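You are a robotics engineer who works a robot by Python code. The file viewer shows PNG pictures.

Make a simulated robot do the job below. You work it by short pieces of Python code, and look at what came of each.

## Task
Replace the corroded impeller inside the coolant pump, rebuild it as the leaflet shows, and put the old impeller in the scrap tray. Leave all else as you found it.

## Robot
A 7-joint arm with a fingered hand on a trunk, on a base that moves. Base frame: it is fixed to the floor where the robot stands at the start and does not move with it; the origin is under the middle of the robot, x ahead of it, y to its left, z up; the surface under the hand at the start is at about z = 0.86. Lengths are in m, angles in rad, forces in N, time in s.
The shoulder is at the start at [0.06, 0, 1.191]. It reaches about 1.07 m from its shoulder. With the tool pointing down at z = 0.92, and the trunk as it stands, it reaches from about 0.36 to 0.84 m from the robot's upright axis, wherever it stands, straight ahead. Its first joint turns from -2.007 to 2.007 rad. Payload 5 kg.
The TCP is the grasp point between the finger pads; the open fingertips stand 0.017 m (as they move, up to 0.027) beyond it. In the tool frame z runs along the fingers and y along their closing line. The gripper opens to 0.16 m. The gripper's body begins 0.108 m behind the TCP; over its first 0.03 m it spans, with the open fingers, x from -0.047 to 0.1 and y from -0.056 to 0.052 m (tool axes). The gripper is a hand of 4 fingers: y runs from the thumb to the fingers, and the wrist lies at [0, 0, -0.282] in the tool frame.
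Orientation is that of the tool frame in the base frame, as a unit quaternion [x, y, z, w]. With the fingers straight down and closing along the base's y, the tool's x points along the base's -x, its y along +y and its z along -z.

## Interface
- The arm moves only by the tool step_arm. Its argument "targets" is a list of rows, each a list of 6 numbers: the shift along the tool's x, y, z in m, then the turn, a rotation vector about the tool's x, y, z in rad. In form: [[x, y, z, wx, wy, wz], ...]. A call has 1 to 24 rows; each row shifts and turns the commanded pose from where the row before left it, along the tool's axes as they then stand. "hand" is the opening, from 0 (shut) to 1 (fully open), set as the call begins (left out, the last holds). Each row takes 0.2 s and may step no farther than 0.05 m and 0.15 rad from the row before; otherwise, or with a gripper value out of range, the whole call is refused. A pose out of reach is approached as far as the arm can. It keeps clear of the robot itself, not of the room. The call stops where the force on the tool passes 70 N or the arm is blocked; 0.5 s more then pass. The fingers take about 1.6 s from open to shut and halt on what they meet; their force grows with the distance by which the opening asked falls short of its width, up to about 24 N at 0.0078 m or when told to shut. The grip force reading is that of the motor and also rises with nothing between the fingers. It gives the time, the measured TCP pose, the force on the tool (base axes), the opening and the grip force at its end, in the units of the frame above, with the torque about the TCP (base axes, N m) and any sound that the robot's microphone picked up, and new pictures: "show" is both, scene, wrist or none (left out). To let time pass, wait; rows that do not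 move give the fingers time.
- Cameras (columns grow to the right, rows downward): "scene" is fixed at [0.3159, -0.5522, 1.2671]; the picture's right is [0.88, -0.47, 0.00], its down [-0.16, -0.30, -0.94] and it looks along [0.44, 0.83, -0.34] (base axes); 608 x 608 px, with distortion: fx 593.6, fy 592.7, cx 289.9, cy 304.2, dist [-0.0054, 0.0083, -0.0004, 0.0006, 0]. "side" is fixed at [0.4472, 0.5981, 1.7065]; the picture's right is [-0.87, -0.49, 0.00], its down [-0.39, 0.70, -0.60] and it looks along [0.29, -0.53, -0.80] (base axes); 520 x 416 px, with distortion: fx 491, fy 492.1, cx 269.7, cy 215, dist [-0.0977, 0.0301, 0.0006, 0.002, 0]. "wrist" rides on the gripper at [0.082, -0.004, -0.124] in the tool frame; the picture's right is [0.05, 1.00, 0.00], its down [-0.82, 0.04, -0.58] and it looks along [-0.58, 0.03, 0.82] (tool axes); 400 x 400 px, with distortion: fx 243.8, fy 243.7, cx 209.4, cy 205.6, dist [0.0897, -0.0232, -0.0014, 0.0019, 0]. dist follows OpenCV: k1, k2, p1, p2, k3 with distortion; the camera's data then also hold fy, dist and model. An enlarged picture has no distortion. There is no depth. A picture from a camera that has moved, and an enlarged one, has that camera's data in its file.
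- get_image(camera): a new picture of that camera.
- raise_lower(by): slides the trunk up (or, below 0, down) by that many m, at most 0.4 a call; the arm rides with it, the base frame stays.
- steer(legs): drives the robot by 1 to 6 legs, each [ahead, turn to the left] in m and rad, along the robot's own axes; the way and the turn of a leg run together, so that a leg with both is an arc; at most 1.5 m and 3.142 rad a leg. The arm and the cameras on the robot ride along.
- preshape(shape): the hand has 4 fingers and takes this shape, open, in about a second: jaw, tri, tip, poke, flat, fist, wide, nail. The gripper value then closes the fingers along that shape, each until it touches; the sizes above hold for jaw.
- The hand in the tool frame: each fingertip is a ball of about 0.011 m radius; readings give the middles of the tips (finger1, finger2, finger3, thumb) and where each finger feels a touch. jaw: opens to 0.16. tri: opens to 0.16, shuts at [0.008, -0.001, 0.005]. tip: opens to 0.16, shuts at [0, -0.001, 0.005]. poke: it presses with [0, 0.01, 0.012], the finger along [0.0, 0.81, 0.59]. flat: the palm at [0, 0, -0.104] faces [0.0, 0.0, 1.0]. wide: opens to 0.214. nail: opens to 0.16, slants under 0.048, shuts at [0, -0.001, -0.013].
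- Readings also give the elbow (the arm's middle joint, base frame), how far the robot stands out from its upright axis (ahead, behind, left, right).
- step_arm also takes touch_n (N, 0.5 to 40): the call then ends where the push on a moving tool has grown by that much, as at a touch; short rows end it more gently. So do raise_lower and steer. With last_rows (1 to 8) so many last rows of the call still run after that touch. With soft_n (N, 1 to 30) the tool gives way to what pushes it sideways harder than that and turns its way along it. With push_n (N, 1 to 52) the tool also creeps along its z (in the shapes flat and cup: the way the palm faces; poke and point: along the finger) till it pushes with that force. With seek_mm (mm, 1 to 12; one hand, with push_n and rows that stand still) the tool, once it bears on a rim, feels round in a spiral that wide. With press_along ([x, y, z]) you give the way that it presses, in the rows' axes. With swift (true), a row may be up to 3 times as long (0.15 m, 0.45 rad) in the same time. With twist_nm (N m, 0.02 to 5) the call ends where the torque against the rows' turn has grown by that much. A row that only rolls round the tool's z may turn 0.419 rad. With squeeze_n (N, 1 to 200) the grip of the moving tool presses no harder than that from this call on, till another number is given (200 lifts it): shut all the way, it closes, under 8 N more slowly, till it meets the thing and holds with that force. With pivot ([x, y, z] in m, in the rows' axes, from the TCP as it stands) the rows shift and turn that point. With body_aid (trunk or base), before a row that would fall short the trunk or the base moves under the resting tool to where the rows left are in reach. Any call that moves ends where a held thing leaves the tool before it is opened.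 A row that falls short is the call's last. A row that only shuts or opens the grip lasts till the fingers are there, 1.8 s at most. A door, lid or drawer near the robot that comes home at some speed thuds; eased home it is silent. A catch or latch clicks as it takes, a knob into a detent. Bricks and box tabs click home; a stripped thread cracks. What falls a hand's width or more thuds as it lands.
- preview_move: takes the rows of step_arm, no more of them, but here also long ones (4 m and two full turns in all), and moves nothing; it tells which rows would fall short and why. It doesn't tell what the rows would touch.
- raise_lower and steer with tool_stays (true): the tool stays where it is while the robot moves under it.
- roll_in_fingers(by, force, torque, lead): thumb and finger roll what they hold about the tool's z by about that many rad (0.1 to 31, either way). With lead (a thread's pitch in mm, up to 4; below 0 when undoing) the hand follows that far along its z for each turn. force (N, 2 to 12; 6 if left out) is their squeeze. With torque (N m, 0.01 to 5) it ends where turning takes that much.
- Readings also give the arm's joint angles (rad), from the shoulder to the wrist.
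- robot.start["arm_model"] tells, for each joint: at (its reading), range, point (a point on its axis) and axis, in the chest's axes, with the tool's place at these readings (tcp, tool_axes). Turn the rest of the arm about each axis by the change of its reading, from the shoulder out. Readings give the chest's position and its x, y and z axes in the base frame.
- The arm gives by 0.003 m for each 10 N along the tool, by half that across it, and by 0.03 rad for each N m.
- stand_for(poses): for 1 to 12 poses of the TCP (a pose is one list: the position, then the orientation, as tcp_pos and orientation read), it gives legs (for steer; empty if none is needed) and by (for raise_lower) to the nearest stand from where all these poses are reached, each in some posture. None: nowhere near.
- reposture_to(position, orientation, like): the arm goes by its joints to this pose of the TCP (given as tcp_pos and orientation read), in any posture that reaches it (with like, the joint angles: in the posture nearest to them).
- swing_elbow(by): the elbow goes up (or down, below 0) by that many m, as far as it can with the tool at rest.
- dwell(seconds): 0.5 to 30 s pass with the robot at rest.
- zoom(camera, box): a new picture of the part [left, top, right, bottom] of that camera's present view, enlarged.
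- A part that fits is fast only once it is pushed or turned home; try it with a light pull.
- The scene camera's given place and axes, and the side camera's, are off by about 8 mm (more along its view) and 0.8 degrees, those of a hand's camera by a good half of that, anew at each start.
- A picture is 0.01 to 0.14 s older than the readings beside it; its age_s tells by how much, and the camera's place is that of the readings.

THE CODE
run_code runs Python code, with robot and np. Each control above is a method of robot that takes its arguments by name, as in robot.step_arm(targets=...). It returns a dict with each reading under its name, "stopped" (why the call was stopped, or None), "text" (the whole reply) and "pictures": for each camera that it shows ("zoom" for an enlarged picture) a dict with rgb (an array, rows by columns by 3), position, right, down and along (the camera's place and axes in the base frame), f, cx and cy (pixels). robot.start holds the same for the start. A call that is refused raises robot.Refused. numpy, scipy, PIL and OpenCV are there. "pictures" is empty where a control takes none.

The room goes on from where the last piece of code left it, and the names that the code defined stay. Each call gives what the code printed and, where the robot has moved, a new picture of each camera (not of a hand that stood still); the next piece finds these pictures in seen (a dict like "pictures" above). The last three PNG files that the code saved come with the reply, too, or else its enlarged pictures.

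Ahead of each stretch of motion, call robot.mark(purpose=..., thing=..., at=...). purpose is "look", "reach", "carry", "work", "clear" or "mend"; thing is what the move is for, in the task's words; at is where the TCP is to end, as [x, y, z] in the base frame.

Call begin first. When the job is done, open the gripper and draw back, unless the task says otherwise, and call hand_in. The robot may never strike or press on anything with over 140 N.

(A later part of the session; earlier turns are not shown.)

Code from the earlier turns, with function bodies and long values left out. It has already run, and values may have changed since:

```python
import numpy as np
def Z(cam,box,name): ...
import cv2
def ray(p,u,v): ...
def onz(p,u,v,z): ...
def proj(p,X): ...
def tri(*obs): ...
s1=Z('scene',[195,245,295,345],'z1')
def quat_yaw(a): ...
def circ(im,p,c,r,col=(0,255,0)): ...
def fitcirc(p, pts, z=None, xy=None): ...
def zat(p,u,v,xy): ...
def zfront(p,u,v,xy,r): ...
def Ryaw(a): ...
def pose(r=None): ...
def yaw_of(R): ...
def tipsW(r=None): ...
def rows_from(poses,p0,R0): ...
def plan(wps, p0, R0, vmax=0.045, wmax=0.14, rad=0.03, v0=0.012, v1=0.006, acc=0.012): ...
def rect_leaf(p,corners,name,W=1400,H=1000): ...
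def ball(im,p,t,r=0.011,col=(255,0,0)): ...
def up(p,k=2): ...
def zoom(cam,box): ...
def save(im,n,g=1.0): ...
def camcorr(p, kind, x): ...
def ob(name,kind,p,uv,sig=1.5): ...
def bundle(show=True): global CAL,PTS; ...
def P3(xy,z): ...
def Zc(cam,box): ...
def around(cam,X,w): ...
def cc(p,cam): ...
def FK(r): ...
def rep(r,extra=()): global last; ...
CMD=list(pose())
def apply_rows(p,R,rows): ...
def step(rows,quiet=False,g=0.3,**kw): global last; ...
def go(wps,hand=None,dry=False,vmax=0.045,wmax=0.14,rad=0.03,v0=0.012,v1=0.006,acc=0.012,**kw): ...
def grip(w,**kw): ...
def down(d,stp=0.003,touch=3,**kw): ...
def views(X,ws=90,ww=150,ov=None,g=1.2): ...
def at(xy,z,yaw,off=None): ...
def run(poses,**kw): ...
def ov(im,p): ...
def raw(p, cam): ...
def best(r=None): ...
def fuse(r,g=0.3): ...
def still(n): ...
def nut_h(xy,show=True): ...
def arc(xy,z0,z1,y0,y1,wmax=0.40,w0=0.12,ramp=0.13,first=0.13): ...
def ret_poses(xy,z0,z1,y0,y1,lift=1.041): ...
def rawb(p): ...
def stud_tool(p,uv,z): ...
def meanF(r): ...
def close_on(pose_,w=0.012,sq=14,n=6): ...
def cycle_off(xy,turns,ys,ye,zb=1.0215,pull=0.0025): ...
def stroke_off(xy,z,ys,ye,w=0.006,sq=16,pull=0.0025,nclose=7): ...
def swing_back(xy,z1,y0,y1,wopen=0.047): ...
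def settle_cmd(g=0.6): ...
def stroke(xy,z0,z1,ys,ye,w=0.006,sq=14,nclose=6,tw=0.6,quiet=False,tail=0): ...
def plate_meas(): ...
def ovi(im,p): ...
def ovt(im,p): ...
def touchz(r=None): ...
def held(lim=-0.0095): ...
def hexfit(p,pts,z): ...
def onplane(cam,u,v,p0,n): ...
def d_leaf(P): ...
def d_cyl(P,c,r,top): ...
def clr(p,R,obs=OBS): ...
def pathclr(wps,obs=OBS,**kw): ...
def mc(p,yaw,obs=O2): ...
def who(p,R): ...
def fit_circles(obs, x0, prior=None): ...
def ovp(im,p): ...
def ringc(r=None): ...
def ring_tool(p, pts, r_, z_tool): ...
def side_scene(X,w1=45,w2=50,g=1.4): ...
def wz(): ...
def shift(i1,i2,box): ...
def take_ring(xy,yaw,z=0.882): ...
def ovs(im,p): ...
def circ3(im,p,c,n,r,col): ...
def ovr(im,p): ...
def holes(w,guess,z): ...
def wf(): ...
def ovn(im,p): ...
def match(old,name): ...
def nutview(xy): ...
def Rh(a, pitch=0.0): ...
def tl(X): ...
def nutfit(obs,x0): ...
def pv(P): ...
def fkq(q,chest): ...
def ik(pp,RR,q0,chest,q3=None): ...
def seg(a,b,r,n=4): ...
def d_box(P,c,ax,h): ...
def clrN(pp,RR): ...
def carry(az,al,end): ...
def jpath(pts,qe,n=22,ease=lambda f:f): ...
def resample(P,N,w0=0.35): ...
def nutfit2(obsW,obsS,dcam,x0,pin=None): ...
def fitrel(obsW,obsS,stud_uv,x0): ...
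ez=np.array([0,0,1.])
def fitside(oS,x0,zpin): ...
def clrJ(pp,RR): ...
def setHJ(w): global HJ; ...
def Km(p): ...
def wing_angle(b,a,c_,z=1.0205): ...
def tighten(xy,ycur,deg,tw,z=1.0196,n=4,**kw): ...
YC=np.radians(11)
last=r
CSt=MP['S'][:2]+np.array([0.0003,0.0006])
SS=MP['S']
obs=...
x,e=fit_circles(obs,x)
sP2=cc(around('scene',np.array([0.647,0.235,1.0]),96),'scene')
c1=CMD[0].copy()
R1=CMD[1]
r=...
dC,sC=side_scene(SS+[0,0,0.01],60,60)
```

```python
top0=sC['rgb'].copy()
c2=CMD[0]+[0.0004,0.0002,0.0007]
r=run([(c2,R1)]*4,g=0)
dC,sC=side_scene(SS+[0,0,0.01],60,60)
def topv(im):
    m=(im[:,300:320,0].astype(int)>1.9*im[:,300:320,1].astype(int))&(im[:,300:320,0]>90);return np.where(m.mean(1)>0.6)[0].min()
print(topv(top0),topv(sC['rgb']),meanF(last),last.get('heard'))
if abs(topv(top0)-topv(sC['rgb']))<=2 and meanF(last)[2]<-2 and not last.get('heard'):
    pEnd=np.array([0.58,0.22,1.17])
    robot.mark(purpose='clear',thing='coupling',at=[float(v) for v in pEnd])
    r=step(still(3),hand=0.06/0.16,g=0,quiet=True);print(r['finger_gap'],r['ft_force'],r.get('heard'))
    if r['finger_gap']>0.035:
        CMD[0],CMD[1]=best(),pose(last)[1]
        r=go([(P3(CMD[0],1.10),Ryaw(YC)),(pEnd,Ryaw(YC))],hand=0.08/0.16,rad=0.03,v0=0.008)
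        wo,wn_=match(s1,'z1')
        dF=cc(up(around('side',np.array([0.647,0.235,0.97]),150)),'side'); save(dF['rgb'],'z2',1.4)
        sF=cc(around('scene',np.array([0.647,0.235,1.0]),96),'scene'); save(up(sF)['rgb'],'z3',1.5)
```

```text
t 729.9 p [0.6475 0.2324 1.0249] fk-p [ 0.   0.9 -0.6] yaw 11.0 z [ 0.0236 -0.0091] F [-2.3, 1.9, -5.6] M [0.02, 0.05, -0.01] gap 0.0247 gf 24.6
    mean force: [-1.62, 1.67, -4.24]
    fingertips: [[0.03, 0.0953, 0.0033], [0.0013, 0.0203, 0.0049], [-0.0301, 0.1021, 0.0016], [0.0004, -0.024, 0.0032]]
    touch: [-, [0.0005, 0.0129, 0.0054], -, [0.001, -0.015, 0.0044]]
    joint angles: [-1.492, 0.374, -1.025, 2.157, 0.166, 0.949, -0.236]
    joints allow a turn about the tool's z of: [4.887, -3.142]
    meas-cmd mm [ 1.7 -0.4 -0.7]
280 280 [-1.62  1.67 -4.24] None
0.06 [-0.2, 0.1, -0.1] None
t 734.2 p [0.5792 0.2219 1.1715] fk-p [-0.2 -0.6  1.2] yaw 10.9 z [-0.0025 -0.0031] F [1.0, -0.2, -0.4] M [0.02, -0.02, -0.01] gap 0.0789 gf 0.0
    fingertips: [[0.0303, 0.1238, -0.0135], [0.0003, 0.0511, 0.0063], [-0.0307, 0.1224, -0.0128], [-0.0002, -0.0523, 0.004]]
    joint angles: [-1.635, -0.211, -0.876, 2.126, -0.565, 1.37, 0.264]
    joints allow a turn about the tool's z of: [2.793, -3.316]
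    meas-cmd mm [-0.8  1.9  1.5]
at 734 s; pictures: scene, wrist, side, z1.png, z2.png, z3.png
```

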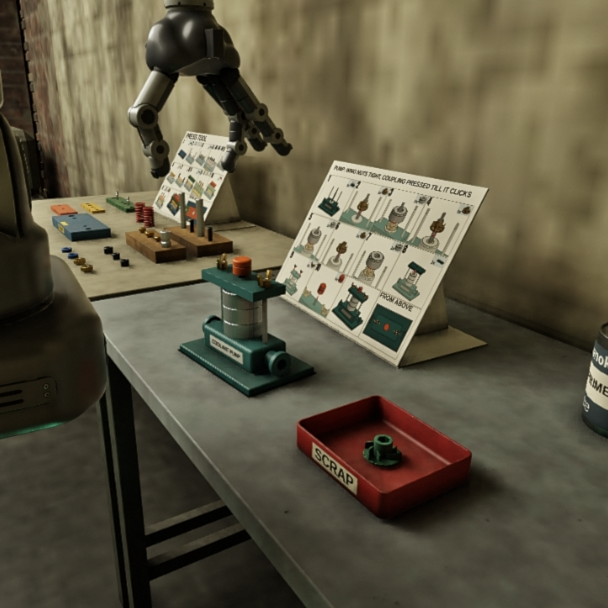

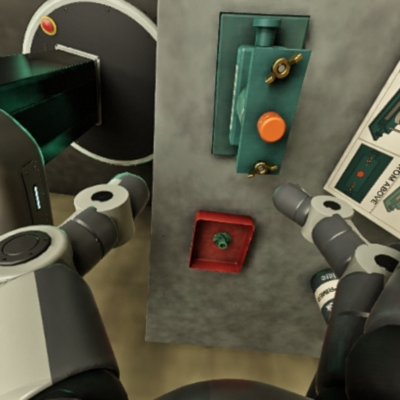

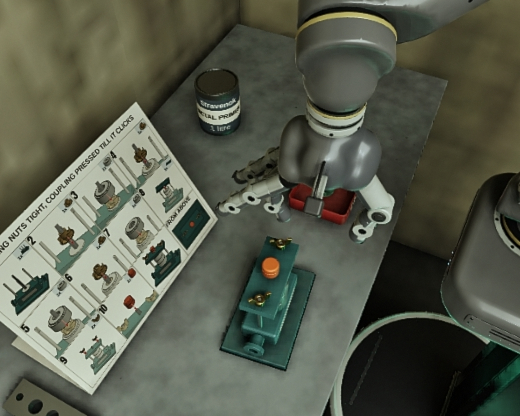

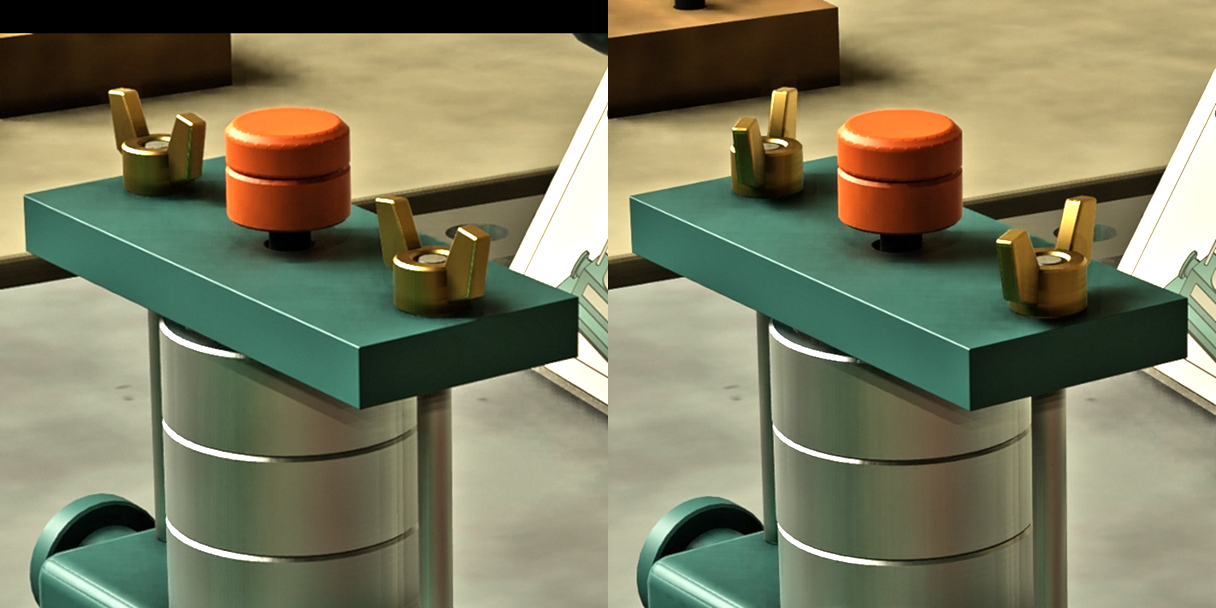

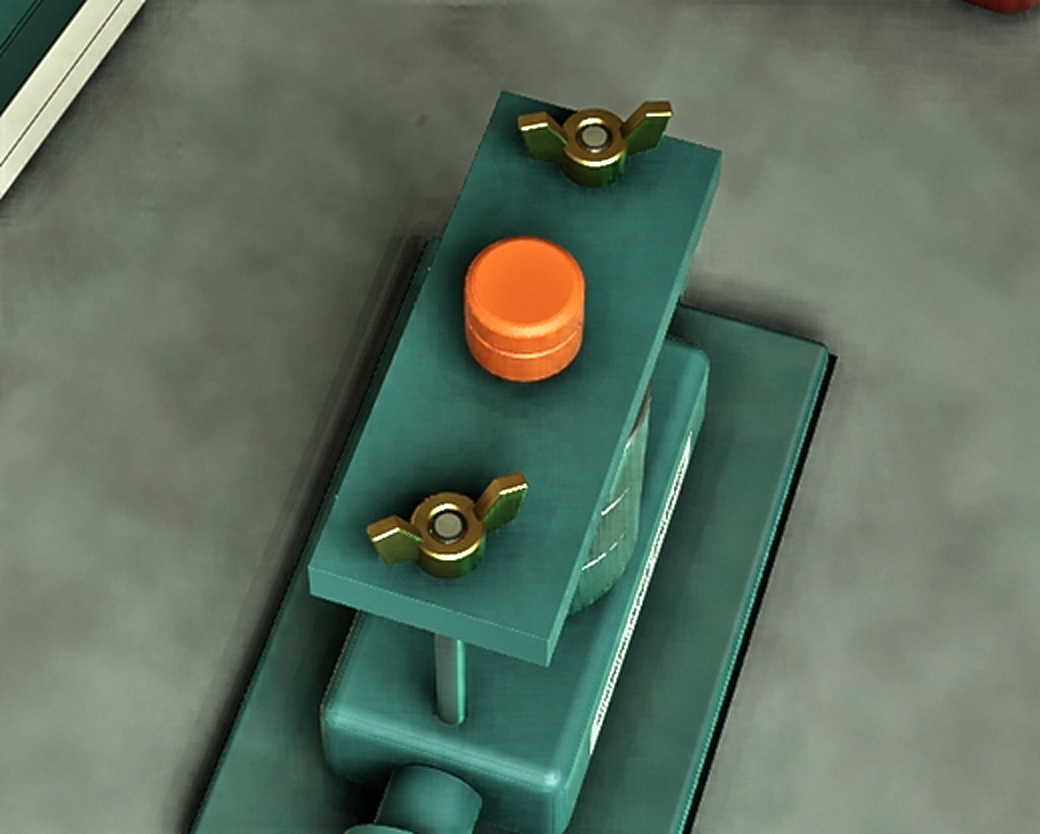

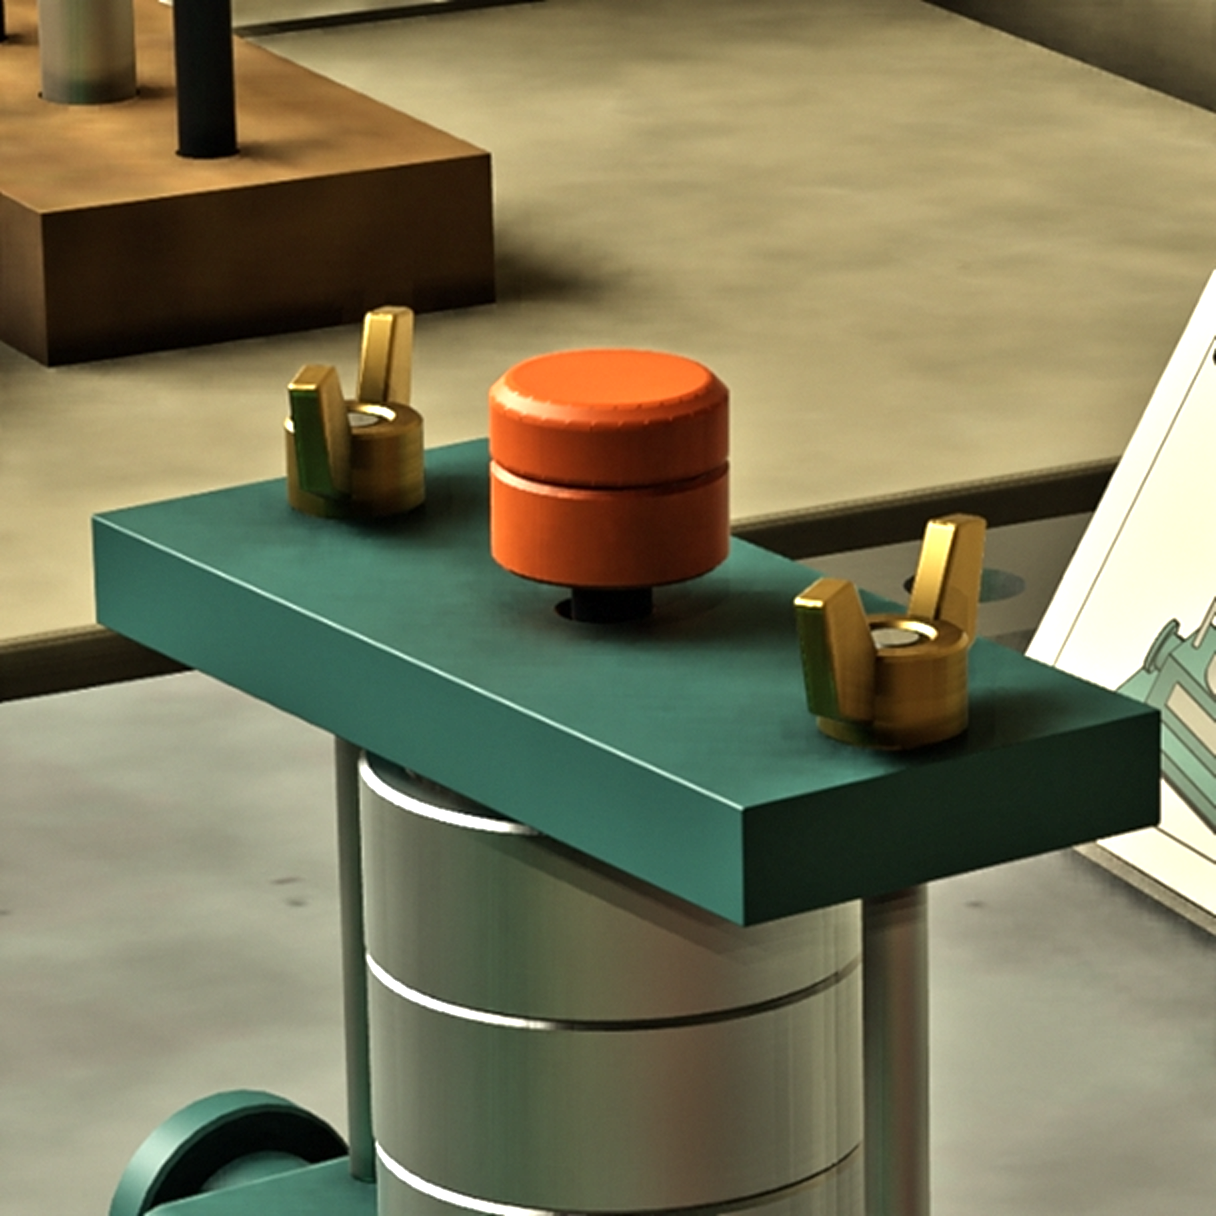

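```python
S0=robot.start['pictures'];nw={c:robot.get_image(camera=c)['pictures'][c]['rgb'] for c in ('scene','side')}
save(np.hstack([S0['scene']['rgb'],nw['scene']]),'z1',1.3)
save(cv2.resize(np.hstack([S0['side']['rgb'],nw['side']]),None,fx=1.5,fy=1.5),'z2',1.3)
t_=cc(around('scene',np.array([0.68,-0.08,0.875]),200),'scene');save(t_['rgb'],'z3',1.4)
```

```text
at 734 s; pictures: z1.png, z2.png, z3.png
```

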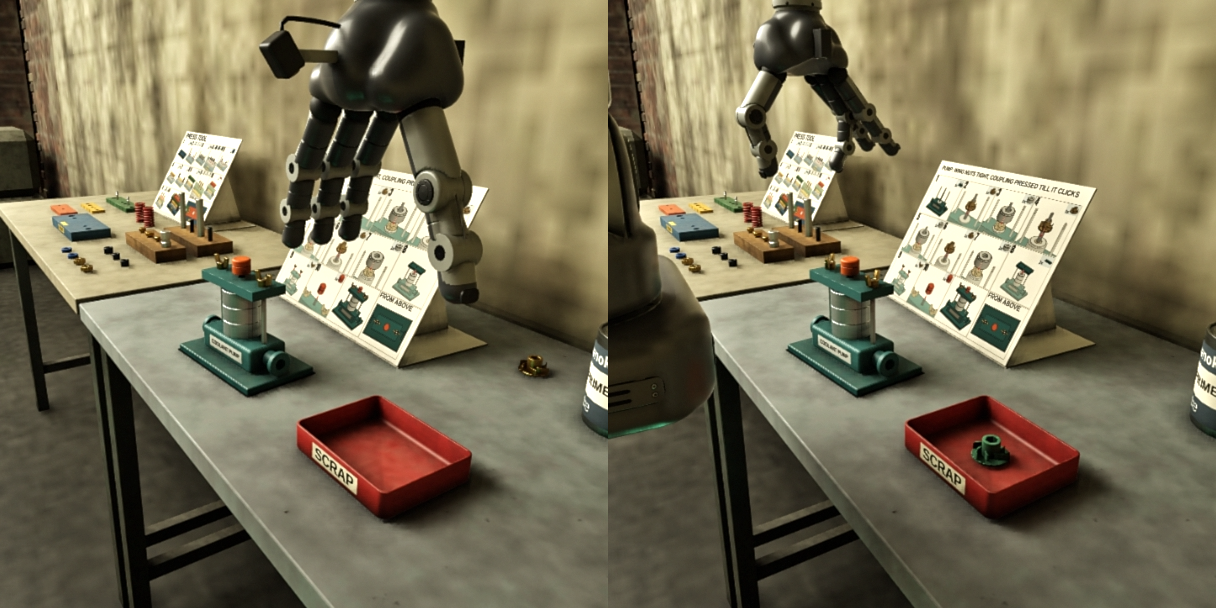

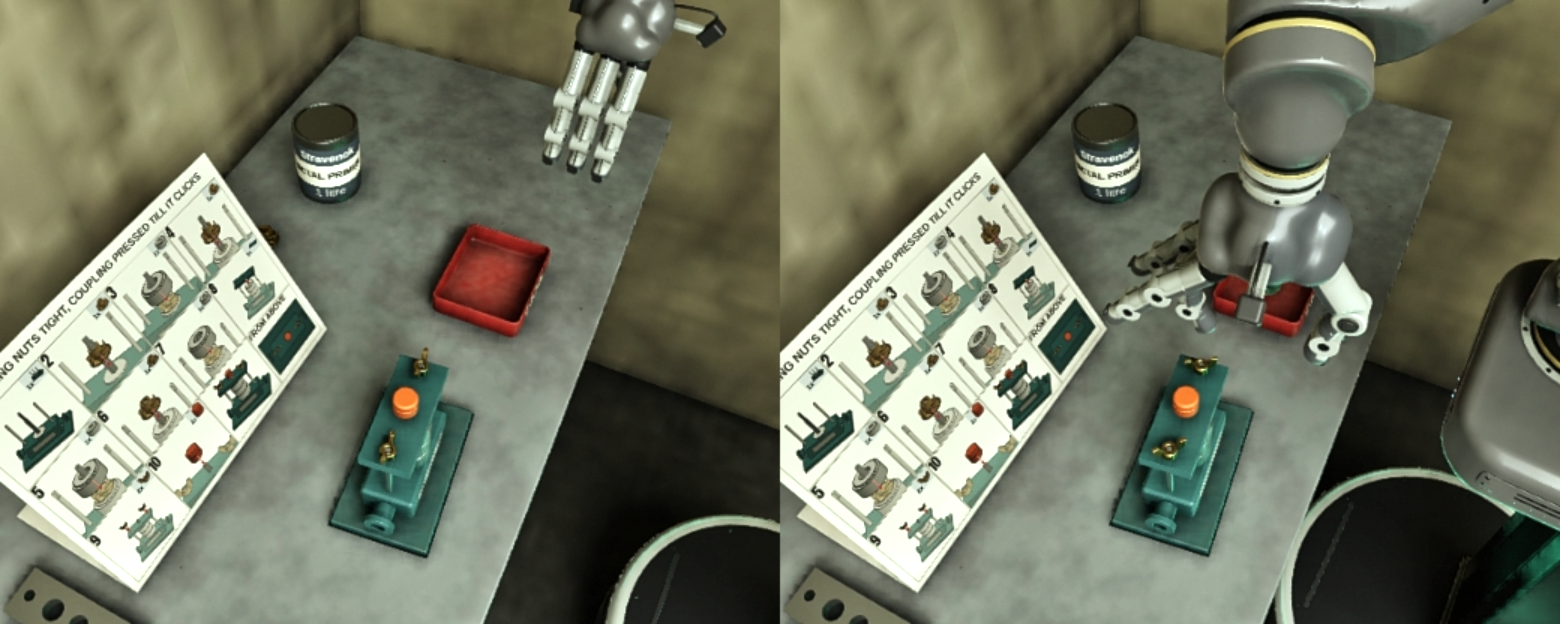

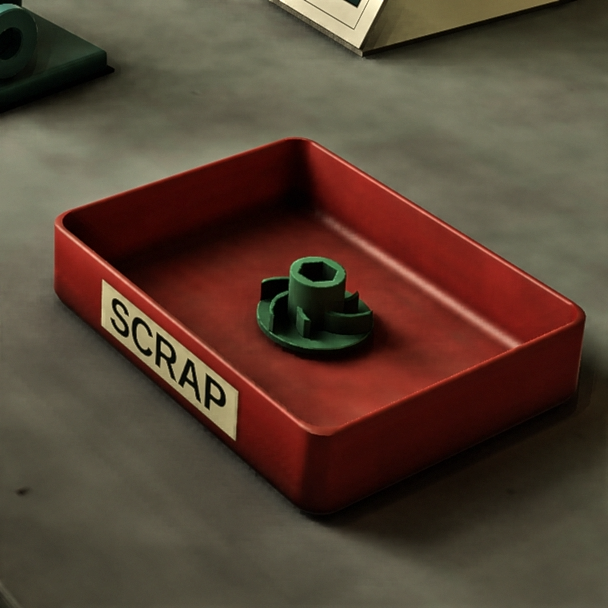

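Request:
hand_in()

```text
Handed in.
```

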